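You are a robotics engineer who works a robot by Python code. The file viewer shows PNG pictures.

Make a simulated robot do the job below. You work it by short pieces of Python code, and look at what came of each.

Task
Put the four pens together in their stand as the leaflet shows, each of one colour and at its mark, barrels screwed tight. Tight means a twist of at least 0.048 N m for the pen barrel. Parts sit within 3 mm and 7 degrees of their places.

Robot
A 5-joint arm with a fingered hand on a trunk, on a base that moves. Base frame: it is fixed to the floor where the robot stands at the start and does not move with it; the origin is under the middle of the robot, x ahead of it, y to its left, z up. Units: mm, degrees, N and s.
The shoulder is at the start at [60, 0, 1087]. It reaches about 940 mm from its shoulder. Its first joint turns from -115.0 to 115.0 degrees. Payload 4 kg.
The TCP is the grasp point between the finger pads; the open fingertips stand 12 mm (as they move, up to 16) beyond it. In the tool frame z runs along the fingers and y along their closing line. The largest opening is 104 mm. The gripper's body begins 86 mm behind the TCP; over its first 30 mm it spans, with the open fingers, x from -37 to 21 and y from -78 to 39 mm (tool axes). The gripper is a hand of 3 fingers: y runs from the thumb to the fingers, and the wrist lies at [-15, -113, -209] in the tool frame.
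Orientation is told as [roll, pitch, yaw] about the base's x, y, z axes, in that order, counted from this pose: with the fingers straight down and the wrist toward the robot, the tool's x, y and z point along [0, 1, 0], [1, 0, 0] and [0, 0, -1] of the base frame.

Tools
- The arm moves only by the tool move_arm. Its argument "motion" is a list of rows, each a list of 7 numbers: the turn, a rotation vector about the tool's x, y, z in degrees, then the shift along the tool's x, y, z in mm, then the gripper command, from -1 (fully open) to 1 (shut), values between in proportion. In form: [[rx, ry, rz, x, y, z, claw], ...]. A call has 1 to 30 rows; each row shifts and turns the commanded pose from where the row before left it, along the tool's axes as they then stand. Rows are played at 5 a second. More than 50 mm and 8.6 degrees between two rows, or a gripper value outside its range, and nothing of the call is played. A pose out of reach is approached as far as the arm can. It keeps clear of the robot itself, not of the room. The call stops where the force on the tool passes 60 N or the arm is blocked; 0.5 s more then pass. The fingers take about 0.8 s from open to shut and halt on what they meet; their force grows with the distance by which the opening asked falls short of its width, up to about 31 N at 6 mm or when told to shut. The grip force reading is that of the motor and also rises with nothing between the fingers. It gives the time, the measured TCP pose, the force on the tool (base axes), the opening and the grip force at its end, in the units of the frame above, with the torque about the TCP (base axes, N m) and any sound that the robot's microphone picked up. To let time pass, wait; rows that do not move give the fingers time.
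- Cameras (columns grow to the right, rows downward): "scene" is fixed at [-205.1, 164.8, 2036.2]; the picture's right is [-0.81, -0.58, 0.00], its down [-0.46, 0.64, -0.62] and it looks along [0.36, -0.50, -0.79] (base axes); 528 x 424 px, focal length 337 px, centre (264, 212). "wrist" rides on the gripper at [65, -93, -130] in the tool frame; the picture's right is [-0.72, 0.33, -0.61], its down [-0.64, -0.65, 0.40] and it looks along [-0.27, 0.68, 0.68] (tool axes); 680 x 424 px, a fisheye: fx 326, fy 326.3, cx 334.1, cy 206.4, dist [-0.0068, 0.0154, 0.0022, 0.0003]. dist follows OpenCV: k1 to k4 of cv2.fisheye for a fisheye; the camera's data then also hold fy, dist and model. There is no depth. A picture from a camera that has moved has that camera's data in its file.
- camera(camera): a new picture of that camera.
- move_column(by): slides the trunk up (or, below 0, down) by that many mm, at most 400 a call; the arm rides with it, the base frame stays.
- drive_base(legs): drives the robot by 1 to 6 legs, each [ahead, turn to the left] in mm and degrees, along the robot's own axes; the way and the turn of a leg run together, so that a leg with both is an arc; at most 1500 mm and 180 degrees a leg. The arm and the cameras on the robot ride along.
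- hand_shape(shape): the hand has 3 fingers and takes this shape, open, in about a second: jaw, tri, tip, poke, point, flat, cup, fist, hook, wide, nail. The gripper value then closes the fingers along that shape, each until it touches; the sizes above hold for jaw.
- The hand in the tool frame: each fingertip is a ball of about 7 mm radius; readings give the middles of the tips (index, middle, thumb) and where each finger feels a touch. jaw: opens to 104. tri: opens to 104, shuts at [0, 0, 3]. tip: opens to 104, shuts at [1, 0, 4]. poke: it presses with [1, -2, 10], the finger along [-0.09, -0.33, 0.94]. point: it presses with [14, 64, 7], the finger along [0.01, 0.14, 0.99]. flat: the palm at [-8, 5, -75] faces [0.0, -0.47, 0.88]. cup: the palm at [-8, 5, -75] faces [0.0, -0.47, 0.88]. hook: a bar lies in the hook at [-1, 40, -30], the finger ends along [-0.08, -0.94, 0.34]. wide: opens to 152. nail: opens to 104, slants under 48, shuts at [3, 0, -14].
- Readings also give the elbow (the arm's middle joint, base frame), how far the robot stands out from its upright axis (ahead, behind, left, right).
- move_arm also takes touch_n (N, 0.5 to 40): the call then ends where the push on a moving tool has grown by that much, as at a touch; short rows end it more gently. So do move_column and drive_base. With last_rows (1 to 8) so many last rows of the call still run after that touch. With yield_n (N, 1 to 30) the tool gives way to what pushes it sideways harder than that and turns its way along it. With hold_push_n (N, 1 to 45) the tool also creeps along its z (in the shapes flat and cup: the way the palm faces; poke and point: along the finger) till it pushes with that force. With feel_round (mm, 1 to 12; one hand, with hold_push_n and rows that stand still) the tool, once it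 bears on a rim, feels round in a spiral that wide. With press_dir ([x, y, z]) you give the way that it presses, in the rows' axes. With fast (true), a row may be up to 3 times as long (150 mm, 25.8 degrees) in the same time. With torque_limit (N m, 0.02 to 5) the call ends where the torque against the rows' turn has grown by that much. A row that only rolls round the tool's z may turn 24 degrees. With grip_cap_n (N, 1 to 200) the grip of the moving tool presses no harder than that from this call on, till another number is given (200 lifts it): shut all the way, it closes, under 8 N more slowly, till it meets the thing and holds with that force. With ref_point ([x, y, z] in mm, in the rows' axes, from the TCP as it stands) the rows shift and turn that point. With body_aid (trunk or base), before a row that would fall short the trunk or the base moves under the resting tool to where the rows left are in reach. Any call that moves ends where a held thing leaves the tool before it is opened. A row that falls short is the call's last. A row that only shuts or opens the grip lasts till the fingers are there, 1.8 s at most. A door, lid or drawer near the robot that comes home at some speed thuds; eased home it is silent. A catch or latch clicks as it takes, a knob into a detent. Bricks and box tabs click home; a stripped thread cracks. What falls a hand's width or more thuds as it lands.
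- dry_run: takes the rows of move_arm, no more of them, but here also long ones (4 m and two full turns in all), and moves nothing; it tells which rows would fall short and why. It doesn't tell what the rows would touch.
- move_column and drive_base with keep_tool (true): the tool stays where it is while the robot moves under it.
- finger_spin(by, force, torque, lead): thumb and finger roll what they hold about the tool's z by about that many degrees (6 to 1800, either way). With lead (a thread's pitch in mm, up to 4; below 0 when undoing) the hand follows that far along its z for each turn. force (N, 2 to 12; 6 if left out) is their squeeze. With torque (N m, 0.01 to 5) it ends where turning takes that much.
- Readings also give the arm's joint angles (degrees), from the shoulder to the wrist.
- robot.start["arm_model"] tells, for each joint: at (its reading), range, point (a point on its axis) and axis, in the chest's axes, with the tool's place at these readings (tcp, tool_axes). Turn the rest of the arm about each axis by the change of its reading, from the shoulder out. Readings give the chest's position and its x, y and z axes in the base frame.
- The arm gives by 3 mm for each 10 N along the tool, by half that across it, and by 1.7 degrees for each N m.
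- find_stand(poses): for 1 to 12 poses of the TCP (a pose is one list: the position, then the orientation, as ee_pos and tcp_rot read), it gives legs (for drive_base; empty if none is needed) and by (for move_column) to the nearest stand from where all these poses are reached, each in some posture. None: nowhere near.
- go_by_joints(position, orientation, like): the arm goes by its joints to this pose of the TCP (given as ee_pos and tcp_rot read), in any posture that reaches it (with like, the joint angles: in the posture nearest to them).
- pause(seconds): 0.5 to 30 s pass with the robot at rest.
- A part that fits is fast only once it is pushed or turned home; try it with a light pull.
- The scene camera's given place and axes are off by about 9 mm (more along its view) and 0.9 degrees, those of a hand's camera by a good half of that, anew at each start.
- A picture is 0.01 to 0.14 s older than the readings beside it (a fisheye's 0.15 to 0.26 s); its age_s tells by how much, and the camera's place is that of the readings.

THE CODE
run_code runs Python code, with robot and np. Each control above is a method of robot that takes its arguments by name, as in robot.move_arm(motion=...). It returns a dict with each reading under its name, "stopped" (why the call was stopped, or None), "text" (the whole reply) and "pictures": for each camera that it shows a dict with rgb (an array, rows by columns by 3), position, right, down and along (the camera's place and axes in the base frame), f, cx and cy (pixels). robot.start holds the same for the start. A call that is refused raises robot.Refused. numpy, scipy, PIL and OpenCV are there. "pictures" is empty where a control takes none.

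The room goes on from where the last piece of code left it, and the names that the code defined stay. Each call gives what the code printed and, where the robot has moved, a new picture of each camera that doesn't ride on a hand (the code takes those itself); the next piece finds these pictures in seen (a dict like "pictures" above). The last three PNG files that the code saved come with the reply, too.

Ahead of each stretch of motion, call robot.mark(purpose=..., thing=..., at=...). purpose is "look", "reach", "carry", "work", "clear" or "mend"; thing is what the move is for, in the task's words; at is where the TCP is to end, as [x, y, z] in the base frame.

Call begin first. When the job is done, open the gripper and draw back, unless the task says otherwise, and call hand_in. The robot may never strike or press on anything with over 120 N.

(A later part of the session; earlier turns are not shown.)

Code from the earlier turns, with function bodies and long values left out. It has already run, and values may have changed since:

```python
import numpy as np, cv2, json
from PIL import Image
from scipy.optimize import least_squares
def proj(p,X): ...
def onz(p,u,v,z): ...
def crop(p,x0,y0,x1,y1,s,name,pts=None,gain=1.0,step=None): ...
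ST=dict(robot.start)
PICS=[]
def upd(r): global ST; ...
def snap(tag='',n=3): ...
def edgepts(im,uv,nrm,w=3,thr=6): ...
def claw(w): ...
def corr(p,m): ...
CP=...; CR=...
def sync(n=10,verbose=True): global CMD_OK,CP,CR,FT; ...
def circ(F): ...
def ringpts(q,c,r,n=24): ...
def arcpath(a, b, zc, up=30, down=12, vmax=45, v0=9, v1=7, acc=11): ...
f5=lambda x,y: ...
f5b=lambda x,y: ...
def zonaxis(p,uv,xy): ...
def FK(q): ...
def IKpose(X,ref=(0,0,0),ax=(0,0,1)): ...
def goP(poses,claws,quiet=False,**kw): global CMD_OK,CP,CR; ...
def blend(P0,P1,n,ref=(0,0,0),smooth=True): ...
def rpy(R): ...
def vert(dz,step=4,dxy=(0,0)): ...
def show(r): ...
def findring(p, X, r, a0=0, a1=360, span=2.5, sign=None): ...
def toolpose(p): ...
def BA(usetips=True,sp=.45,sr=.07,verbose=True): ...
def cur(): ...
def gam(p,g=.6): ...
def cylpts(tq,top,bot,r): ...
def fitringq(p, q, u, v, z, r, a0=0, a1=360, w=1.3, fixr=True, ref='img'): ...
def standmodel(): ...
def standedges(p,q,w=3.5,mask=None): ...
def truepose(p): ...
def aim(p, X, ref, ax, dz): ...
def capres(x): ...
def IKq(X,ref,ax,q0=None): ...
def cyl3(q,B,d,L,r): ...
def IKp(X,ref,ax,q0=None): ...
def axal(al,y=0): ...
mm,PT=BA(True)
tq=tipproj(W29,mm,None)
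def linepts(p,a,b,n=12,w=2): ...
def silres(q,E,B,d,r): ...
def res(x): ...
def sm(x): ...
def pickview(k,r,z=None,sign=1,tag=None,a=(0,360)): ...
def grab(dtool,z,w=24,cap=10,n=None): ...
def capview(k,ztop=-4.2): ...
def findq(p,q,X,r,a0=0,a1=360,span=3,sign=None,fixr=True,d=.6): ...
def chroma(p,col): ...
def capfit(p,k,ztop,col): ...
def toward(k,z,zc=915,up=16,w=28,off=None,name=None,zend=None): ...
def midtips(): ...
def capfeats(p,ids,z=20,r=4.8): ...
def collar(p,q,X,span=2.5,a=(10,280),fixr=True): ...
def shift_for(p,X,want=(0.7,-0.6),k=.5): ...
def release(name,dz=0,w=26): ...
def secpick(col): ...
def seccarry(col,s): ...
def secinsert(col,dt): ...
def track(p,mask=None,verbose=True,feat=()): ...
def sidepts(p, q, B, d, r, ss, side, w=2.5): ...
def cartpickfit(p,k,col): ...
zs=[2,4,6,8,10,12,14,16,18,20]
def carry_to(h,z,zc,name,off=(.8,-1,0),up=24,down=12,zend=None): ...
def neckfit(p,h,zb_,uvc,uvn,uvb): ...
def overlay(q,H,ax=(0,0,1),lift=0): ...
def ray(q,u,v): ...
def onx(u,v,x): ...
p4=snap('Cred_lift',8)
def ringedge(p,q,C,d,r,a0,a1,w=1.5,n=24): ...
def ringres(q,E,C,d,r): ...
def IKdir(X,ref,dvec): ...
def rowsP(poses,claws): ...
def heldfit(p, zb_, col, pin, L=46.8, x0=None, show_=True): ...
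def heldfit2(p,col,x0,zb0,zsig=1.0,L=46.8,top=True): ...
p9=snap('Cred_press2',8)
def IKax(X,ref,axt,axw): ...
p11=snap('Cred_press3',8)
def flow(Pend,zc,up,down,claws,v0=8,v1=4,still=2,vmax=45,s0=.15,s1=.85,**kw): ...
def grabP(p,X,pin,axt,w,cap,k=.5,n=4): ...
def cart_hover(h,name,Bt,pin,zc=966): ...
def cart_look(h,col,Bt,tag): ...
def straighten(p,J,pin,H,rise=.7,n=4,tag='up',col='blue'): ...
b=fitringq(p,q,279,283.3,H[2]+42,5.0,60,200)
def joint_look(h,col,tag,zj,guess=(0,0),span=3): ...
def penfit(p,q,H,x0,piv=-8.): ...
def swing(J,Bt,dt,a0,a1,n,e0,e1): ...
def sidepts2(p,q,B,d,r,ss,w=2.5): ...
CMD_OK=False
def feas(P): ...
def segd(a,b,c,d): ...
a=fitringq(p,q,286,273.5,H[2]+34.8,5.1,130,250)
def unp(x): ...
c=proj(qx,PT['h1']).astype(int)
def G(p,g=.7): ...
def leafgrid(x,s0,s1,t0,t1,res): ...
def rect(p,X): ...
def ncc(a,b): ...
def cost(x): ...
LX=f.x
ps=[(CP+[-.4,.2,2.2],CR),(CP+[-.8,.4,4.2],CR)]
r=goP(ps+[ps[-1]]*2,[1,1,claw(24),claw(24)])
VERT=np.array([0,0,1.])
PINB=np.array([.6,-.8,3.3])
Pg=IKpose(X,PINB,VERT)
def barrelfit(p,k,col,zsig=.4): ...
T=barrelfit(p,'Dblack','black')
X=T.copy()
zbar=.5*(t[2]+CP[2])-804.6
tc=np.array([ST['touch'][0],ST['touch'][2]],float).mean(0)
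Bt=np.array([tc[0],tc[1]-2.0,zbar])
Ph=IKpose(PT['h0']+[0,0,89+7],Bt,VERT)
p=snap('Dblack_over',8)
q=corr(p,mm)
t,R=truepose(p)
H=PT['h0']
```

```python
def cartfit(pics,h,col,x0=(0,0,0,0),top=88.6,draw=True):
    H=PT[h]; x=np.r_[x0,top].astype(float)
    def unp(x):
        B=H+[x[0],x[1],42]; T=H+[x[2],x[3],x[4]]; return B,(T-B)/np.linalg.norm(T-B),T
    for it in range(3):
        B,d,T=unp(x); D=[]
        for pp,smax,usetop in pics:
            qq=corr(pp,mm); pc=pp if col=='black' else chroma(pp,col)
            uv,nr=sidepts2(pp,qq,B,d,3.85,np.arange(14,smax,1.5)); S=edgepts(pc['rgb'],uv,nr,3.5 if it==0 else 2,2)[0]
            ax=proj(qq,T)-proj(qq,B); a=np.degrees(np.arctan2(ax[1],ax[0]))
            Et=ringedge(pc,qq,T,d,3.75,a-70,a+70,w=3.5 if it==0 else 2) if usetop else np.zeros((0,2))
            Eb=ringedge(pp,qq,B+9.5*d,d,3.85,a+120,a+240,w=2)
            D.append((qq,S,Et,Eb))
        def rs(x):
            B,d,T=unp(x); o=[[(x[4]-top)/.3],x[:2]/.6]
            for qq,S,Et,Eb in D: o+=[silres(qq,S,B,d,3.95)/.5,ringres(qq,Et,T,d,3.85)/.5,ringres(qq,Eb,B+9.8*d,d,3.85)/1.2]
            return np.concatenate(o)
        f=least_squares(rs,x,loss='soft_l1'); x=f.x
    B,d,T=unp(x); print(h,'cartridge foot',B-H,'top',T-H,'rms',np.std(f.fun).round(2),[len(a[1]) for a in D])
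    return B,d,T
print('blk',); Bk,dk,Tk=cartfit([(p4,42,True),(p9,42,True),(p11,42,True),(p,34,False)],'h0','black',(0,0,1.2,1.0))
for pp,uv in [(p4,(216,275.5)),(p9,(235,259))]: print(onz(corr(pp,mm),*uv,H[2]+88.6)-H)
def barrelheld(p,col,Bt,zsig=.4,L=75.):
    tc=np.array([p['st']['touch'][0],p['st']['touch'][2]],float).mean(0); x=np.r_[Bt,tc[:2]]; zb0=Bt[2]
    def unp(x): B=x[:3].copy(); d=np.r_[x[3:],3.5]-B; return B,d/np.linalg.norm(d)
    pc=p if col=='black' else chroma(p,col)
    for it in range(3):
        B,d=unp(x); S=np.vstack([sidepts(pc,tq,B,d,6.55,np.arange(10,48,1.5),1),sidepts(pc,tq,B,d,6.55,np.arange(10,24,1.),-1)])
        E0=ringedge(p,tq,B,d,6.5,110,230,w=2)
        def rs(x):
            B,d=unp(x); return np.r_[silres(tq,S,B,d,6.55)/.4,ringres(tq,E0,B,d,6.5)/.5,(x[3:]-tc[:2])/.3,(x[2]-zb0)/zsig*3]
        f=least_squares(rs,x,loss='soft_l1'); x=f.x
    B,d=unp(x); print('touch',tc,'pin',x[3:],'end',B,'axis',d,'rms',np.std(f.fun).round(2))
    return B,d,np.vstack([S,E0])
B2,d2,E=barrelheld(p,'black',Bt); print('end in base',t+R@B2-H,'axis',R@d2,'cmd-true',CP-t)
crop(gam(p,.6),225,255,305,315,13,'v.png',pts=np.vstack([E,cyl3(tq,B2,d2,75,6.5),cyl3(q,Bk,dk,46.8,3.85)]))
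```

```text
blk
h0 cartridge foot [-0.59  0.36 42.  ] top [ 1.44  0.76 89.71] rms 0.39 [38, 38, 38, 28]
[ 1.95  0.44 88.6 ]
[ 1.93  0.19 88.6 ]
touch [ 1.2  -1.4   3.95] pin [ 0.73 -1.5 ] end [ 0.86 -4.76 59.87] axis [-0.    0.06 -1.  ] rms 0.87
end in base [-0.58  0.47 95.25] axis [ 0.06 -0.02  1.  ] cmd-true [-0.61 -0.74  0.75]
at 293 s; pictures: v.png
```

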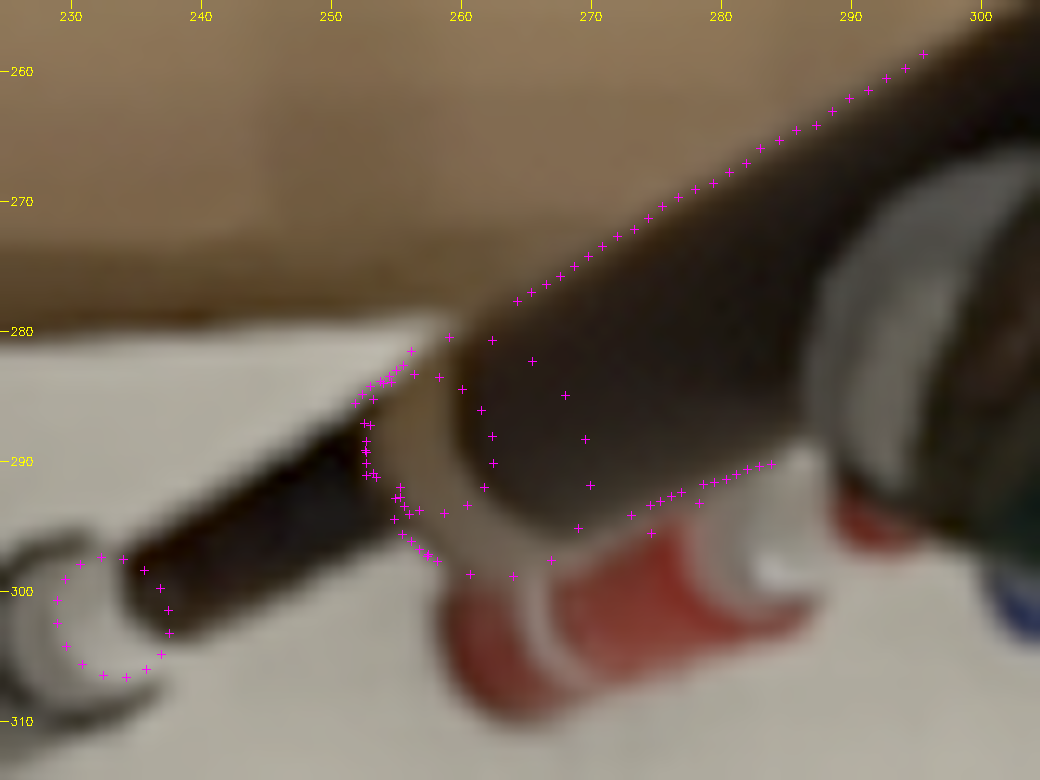

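```python
def barrel_down(h,name,B2,d2,Tk,Bk,e,zend=35.5,touch=2.5):
    H=PT[h]; ax=-d2; ps=[]; o=np.r_[.3*e[:2],0]
    zs=[93.5,91.5,89.5,87,84,80,75,70,65,60,55,51,48,45.5,43.5,41.5,39.5,37.5,zend]
    P0=(CP.copy(),CR.copy()); a0=CR.T@np.array([0,0,-1.]); X0=CP+CR@B2
    for i,z in enumerate(zs):
        s=np.clip((z-44)/(85-44),0,1); xy=Bk[:2]+(Tk[:2]-Bk[:2])*s+o[:2]; k=min(1,(i+1)/2)
        ps.append(IKpose(np.r_[X0[:2]+(xy-X0[:2])*k,H[2]+z],B2,a0+(ax-a0)*k))
    robot.mark(purpose='work',thing=name,at=[float(v) for v in ps[-1][0]])
    r=goP(ps,1,touch_n=touch); show(r)
e=CP-t
barrel_down('h0','black barrel',B2,d2,Tk+[.15,-.2,0],Bk+[.3,-.15,0],e)
p=snap('Dblack_down',8); track(p); q=corr(p,mm); t,R=truepose(p)
B3,d3,E=barrelheld(p,'black',B2); print('end in base',t+R@B3-H,'axis',R@d3,'rigid',t+R@B2-H)
crop(gam(p,.6),225,255,305,320,13,'v.png',pts=np.vstack([cyl3(tq,B3,d3,75,6.5),ringpts(q,H+[0,0,34.8],6.4,12)]))
```

```text
t 297.4 pos [656.4, -200.7, 927.2] rot [0.0, -3.3, -20.0] F [0.8, 0.9, 1.7] T [-0.01, 0.0, -0.03] w 6.6 ff 10.3 stop stopped in row 19: the force on the tool changed by as much as was asked; the commanded pose now lies on the row's line, as far along as the tool got
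    fingertips: [[0.5, 9.6, 4.3], [-7.9, -2.4, -58.9], [-0.3, -13.0, 3.0]] | touch: [[1.0, 5.2, 4.4], -, [0.9, -6.7, 3.4]] | stopped in row 19: the force on the tool changed by as much as was asked; the commanded pose now lies on the row's line, as far along as the tool got
track dp [ 0.79 -0.49 -0.51 -0.   -0.    0.  ] {'back': 32, 'front': 34, 'left': 23}
touch [ 0.95 -0.75  3.9 ] pin [ 0.31 -0.91] end [ 0.85 -5.02 59.87] axis [-0.01  0.07 -1.  ] rms 0.81
end in base [-0.11 -0.1  37.44] axis [ 0.01 -0.01  1.  ] rigid [ 0.15 -0.17 37.45]
at 297 s; pictures: scene, v.png
```

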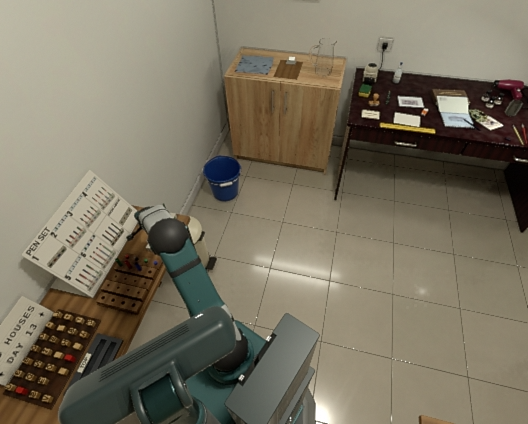

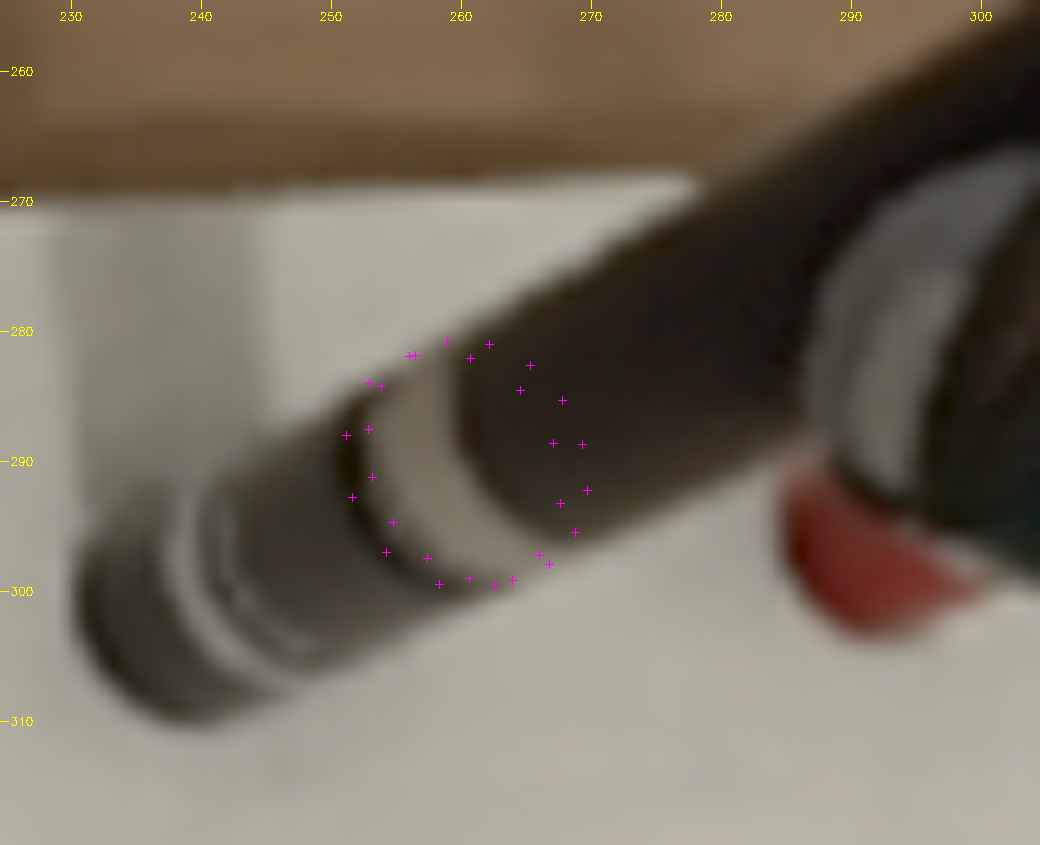

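```python
pre=p
robot.mark(purpose='work',thing='black barrel',at=[656.5,-200.7,924.0])
r=upd(robot.finger_spin(by=400,force=8,torque=0.06,lead=1.0)); CMD_OK=False; print(r['text'])
p=snap('Dblack_spin1',8); track(p); q=corr(p,mm); t,R=truepose(p); print(t)
crop(gam(p,.6),225,255,305,320,13,'v.png',pts=np.vstack([ringpts(q,H+[0,0,34.8],6.4,12)]))
crop(gam(p,.6),225,215,365,320,8,'v2.png')
```

```text
time: 316.0
ee_pos: [657.7, -200.8, 925.5]
tcp_rot: [0.0, -3.3, -20.0]
contact_force: [1.4, 0.4, -0.9]
torque: [-0.01, 0.0, 0.02]
gripper_width: 14.9
finger_force: 0.1
shape: tip
fingertips: [[5.0, 14.4, 3.4], [-8.1, -2.6, -51.6], [-4.3, -15.2, 3.1]]
joint angles: [20.0, 34.4, 0.0, 99.2, 0.0, 6.1, 0.0]
elbow: [269.3, -74.3, 1345.1]
trunk travel left (down, up): [-600.0, 390.0]
robot x, y, heading: [-1.5, -1.8, 0.2]
stands out: [699.0, 286.0, 326.0, 326.0]
chest position: [-1.2, -0.0, 1087.5]
chest axes: [[1.0, 0.0, 0.0], [0.0, 1.0, 0.0], [0.0, 0.0, 1.0]]
fingers rolled: 415.0
strokes: 9
track dp [-0.   -0.83 -0.49 -0.01  0.    0.  ] {'back': 33, 'front': 33, 'left': 23}
[ 658.   -201.43  925.22]
at 316 s; pictures: scene, v.png, v2.png
```

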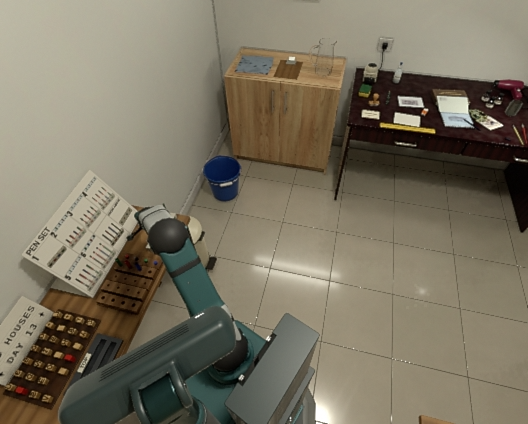

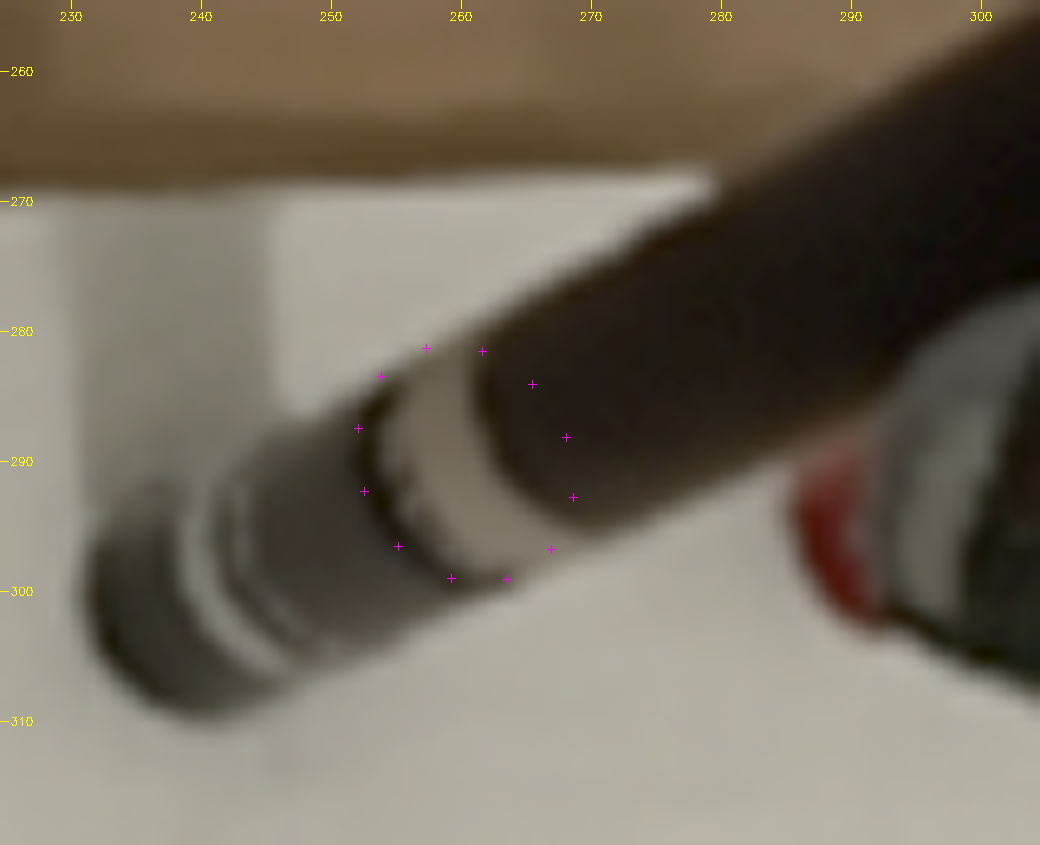

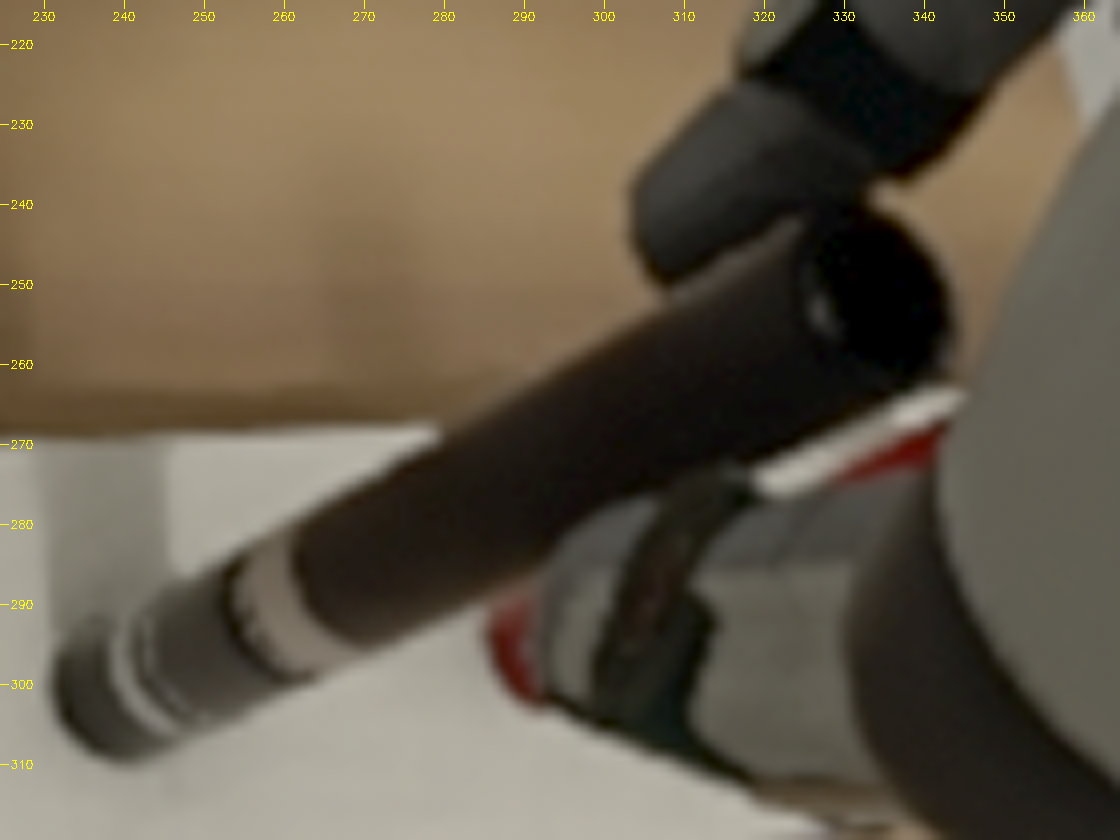

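```python
import matplotlib; matplotlib.use('Agg')
def profile(p,H,r=6.6,zs=np.arange(-4,60,.25),dxy=(0,0),spread=35):
    q=corr(p,mm); v=q['position']-H; a0=np.arctan2(v[1],v[0]); out=[]
    for z in zs:
        a=a0+np.radians(np.linspace(-spread,spread,15)); X=H+np.c_[r*np.cos(a)+dxy[0],r*np.sin(a)+dxy[1],0*a+z]
        uv=proj(q,X).astype(np.float32); out.append(cv2.remap(p['rgb'].astype(np.float32),uv[:,0][None],uv[:,1][None],cv2.INTER_CUBIC)[0].mean(0))
    return zs,np.array(out)
def plot(curves,name,xs,ymax=160):
    Wd,Hd=1200,600; im=np.full((Hd,Wd,3),255,np.uint8); fx=lambda x:int(40+(x-xs[0])/(xs[-1]-xs[0])*(Wd-60)); fy=lambda y:int(Hd-30-y/ymax*(Hd-50))
    for x in range(int(np.ceil(xs[0]/2)*2),int(xs[-1])+1,2):
        cv2.line(im,(fx(x),0),(fx(x),Hd-30),(225,225,225) if x%10 else (150,150,150),1); cv2.putText(im,str(x),(fx(x)-8,Hd-10),0,.38,(0,0,0),1)
    for c,col in curves: cv2.polylines(im,[np.array([[fx(x),fy(y)] for x,y in zip(xs,c)])],False,col,2)
    Image.fromarray(im).save(name)
pb=[x for x in PICS if x['tag']=='Cblack_press'][-1]
zs,a=profile(pre,H); _,b=profile(p,H); _,c=profile(PICS[69],H)
plot([(a.mean(1),(0,0,255)),(b.mean(1),(255,0,0)),(c.mean(1),(0,150,0))],'v.png',zs)
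```

```text
Traceback (most recent call last):
  File "code179", line 1, in <module>
    import matplotlib; matplotlib.use('Agg')
    ^^^^^^^^^^^^^^^^^
ModuleNotFoundError: No module named 'matplotlib'
at 316 s; pictures: none, as the robot has not moved
```

```python
def profile(p,H,r=6.6,zs=np.arange(-4,60,.25),dxy=(0,0),spread=35):
    q=corr(p,mm); v=q['position']-H; a0=np.arctan2(v[1],v[0]); out=[]
    for z in zs:
        a=a0+np.radians(np.linspace(-spread,spread,15)); X=H+np.c_[r*np.cos(a)+dxy[0],r*np.sin(a)+dxy[1],0*a+z]
        uv=proj(q,X).astype(np.float32); out.append(cv2.remap(p['rgb'].astype(np.float32),uv[:,0][None],uv[:,1][None],cv2.INTER_CUBIC)[0].mean(0))
    return zs,np.array(out)
def plot(curves,name,xs,ymax=160):
    Wd,Hd=1200,600; im=np.full((Hd,Wd,3),255,np.uint8); fx=lambda x:int(40+(x-xs[0])/(xs[-1]-xs[0])*(Wd-60)); fy=lambda y:int(Hd-30-y/ymax*(Hd-50))
    for x in range(int(np.ceil(xs[0]/2)*2),int(xs[-1])+1,2):
        cv2.line(im,(fx(x),0),(fx(x),Hd-30),(225,225,225) if x%10 else (150,150,150),1); cv2.putText(im,str(x),(fx(x)-8,Hd-10),0,.38,(0,0,0),1)
    for c,col in curves: cv2.polylines(im,[np.array([[fx(x),fy(y)] for x,y in zip(xs,c)])],False,col,2)
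    Image.fromarray(im).save(name)
zs,a=profile(pre,H); _,b=profile(p,H); _,c=profile(PICS[69],H)
plot([(a.mean(1),(0,0,255)),(b.mean(1),(255,0,0)),(c.mean(1),(0,150,0))],'v.png',zs)
X=leafgrid(LX,212,262,55,112,.06); Image.fromarray(np.clip(np.mean([rect(PICS[i],X) for i in (77,78)],0)*1.5,0,255).astype(np.uint8)).save('v2.png')
```

```text
at 316 s; pictures: v.png, v2.png
```

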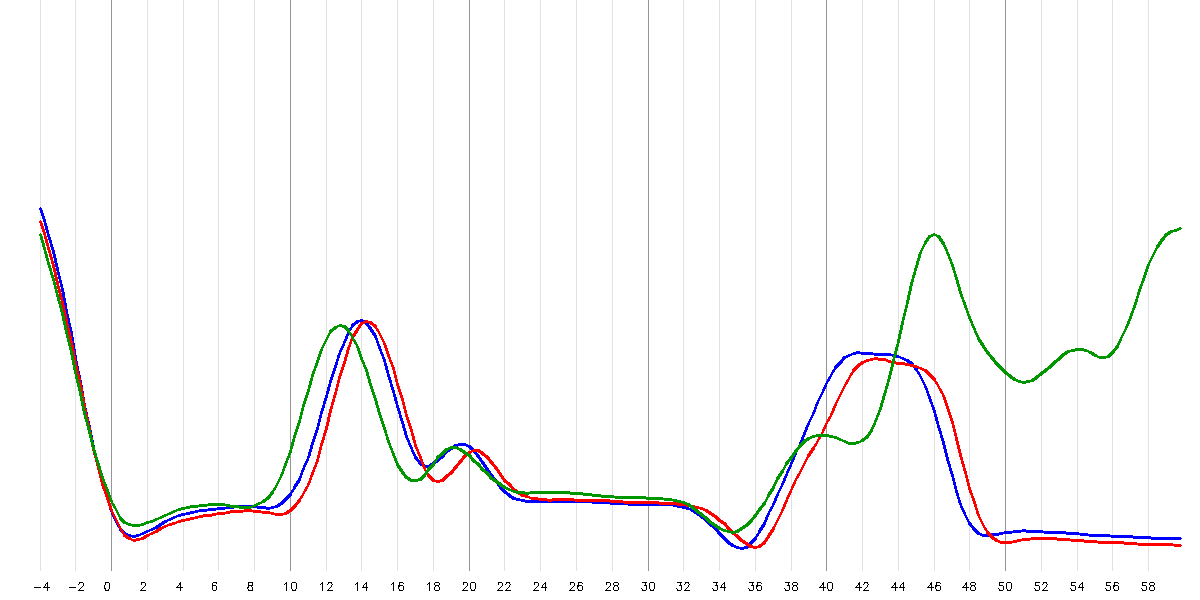

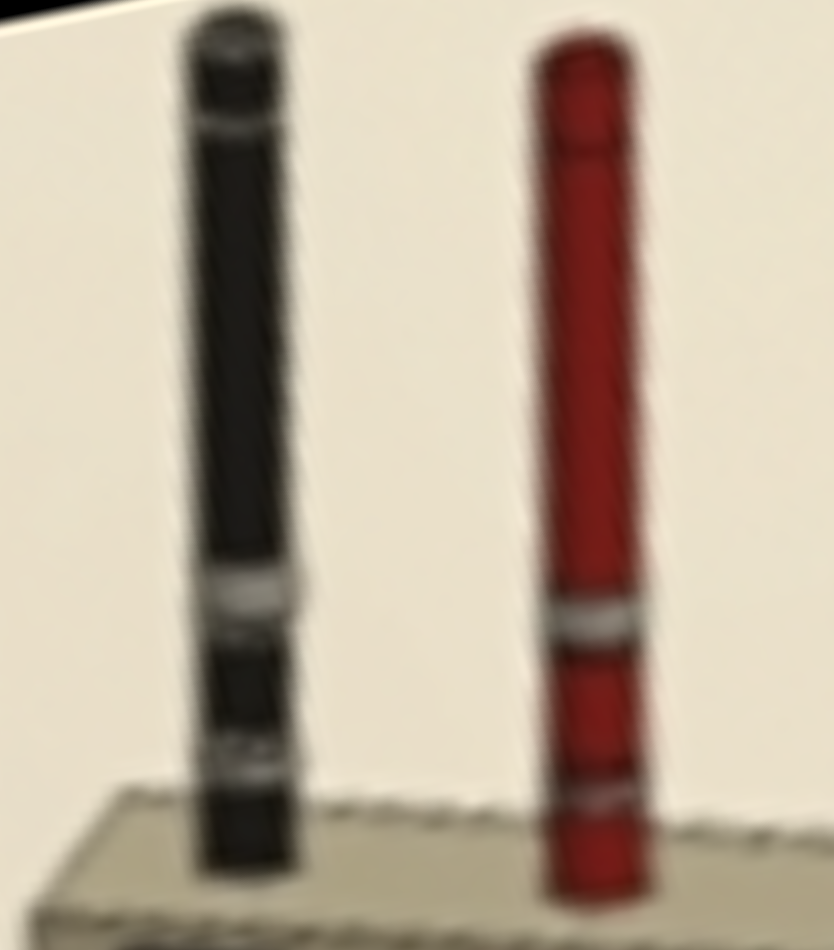

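```python
p=snap('Dblack_spin1b',20); track(p)
def sharp(p,g=.6):
    f=p['rgb'].astype(np.float32); f=f+1.0*(f-cv2.GaussianBlur(f,(0,0),1.0)); return (255*(np.clip(f,0,255)/160).clip(0,1)**g).astype(np.uint8)
crop(sharp(pre),226,275,276,315,22,'v.png'); crop(sharp(p),227,275,277,315,22,'v2.png')
X=leafgrid(LX,105,220,135,260,.12); 
Image.fromarray(np.clip(rect(PICS[1],X)*1.5,0,255).astype(np.uint8)).save('v3.png')
```

```text
track dp [-0.   -0.82 -0.49 -0.01  0.    0.  ] {'back': 33, 'front': 33, 'left': 23}
at 316 s; pictures: v.png, v2.png, v3.png
```

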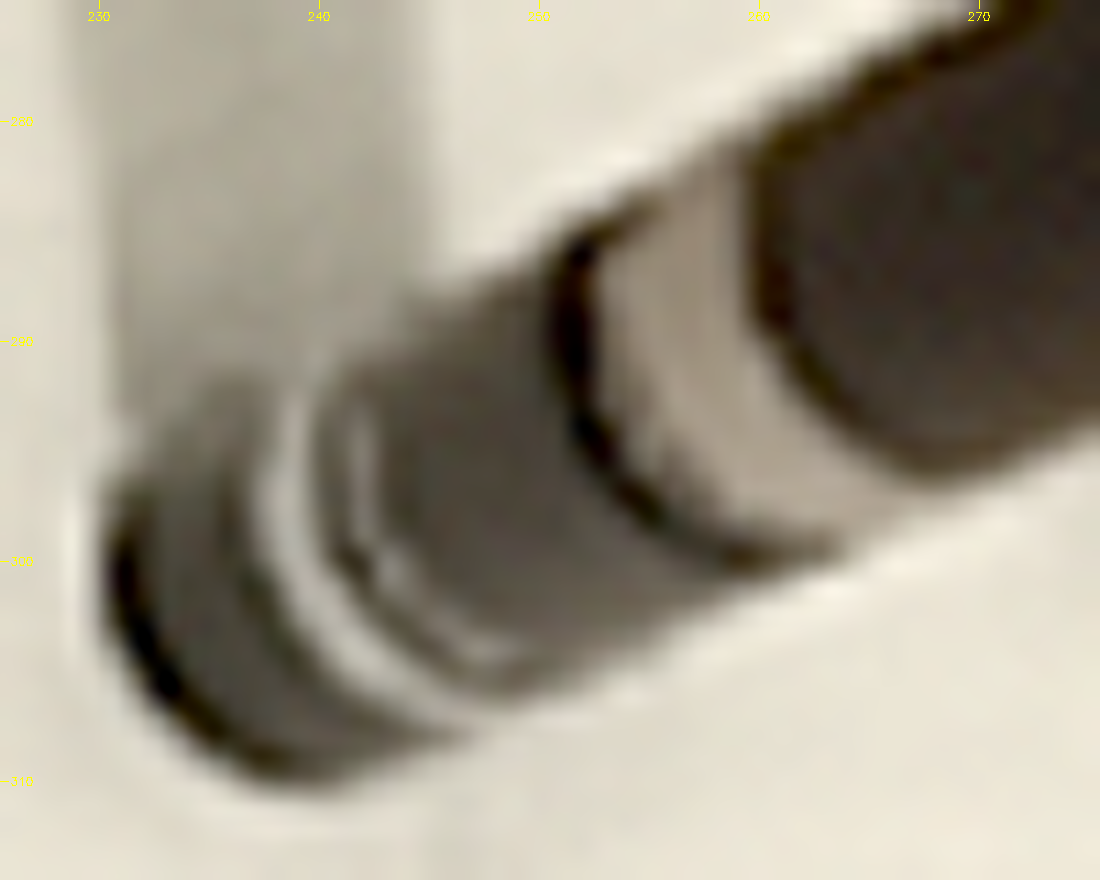

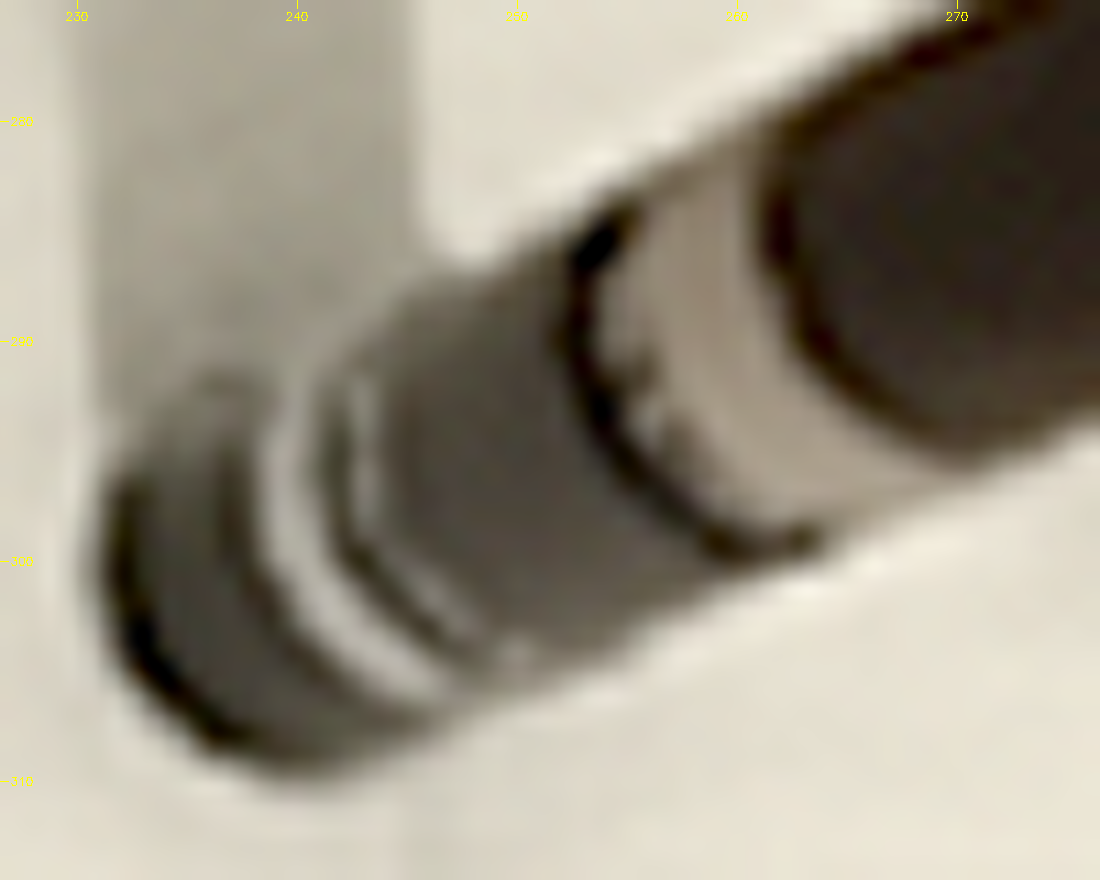

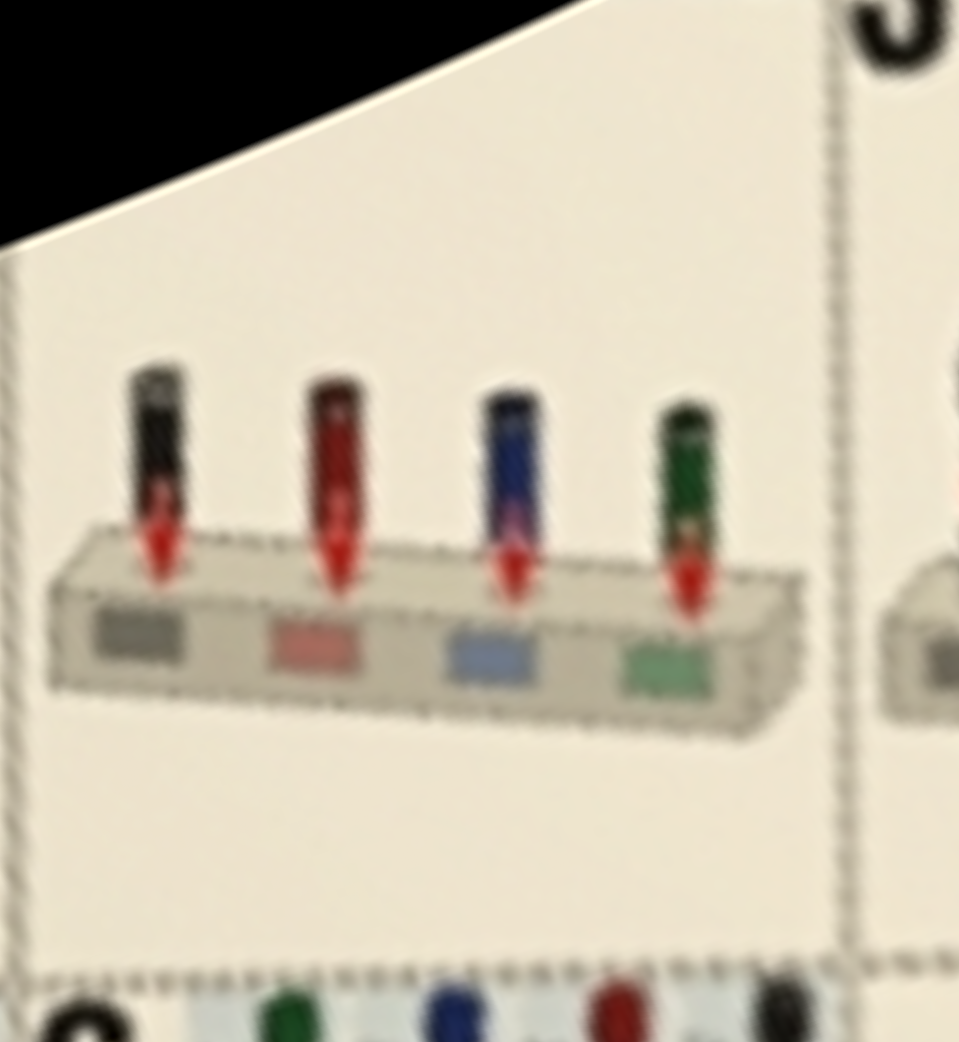

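```python
def penpose(p,h,col,x0=(0,0,0,0,37.5),draw=True,L=74.7):
    # barrel axis (foot xy, top xy, foot z) of a free or held pen
    H=PT[h]; q=corr(p,mm); x=np.array(x0,float); pc=p if col=='black' else chroma(p,col)
    def unp(x):
        B=H+[x[0],x[1],x[4]]; d=np.array([x[2]-x[0],x[3]-x[1],L]); return B,d/np.linalg.norm(d)
    for it in range(4):
        B,d=unp(x); w=3.5 if it==0 else 2
        S=np.vstack([sidepts(pc,q,B,d,6.55,np.arange(12,48,1.5),1,w=w),sidepts(pc,q,B,d,6.55,np.arange(12,26,1.),-1,w=w)])
        Eb=ringedge(p,q,B+9.4*d,d,6.55,110,215,w=2); Et=ringedge(pc,q,B+L*d,d,6.4,300,400,w=w)
        def rs(x):
            B,d=unp(x); return np.r_[silres(q,S,B,d,6.6)/.4,ringres(q,Eb,B+9.4*d,d,6.55)/.4,ringres(q,Et,B+L*d,d,6.45)/.5,(x[:2]-x[2:4]*.35)/.12]
        f=least_squares(rs,x,loss='soft_l1'); x=f.x
    B,d=unp(x); print('barrel foot',x[[0,1,4]],'top',x[2:4],'rms',np.std(f.fun).round(2))
    if draw: crop(gam(p,.6),225,225,355,320,8,'v.png',pts=np.vstack([S,Eb,Et,cyl3(q,B,d,L,6.55)]))
    return B,d
Bp,dp_=penpose(p,'h0','black')
def marks(p,H,dxy=(0,0),ch=None):
    zs,a=profile(p,H,dxy=dxy); v=a.mean(1) if ch is None else a@np.array(ch); g=np.gradient(v)
    def pk(f,z0,z1):
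        k=np.where((zs>=z0)&(zs<=z1))[0]; i=k[np.argmax(f[k])]; return zs[i]+.25*.5*(f[i-1]-f[i+1])/(f[i-1]-2*f[i]+f[i+1])
    o=dict(capband=pk(v,9,18),bandtop=pk(-g,41,54)); o['diff']=o['bandtop']-o['capband']; return {k:round(float(x),2) for k,x in o.items()}
print(marks(pre,H),marks(p,H))
```

```text
barrel foot [ 1.06 -1.58 33.95] top [ 3.08 -4.45] rms 0.44
{'capband': 13.94, 'bandtop': 46.63, 'diff': 32.69} {'capband': 14.28, 'bandtop': 47.49, 'diff': 33.21}
at 316 s; pictures: v.png
```

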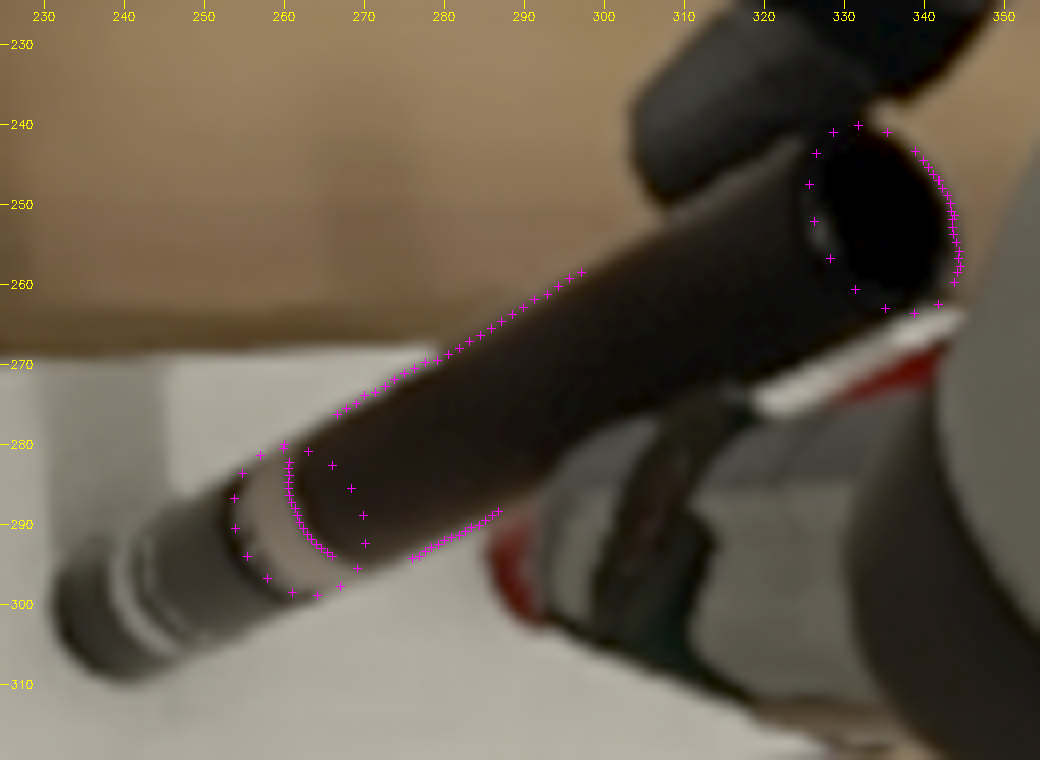

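```python
p1s=p
r=upd(robot.finger_spin(by=540,force=8,torque=0.06,lead=1.0)); CMD_OK=False; print(r['text'])
p=snap('Dblack_spin2',12); track(p); q=corr(p,mm); t,R=truepose(p); print(t)
print(marks(p,H)); Bp,dp_=penpose(p,'h0','black')
crop(sharp(p),227,275,277,315,22,'v2.png')
```

```text
time: 342.3
ee_pos: [657.4, -201.3, 924.7]
tcp_rot: [0.0, -3.3, -20.0]
contact_force: [-0.3, -0.1, -0.3]
mean force: [-0.05, 0.09, 0.06]
torque: [-0.02, 0.01, -0.01]
gripper_width: 14.9
finger_force: 0.2
shape: tip
fingertips: [[5.0, 14.4, 3.4], [-7.9, -3.7, -51.2], [-3.3, -14.6, 3.1]]
joint angles: [20.0, 34.6, 0.0, 99.2, 0.0, 5.9, 0.0]
elbow: [269.0, -75.7, 1345.0]
trunk travel left (down, up): [-600.0, 390.0]
robot x, y, heading: [-1.5, -1.8, 0.2]
stands out: [700.0, 286.0, 326.0, 326.0]
chest position: [-1.2, -0.0, 1087.5]
chest axes: [[1.0, 0.0, 0.0], [0.0, 1.0, 0.0], [0.0, 0.0, 1.0]]
fingers rolled: 548.0
strokes: 12
track dp [ 0.65 -0.12 -0.69 -0.   -0.   -0.01] {'back': 31, 'front': 33, 'left': 23}
[ 658.2  -201.24  923.62]
{'capband': 15.0, 'bandtop': 47.99, 'diff': 32.99}
barrel foot [ 2.19 -1.8  32.59] top [ 6.12 -5.37] rms 0.32
at 342 s; pictures: scene, v.png, v2.png
```

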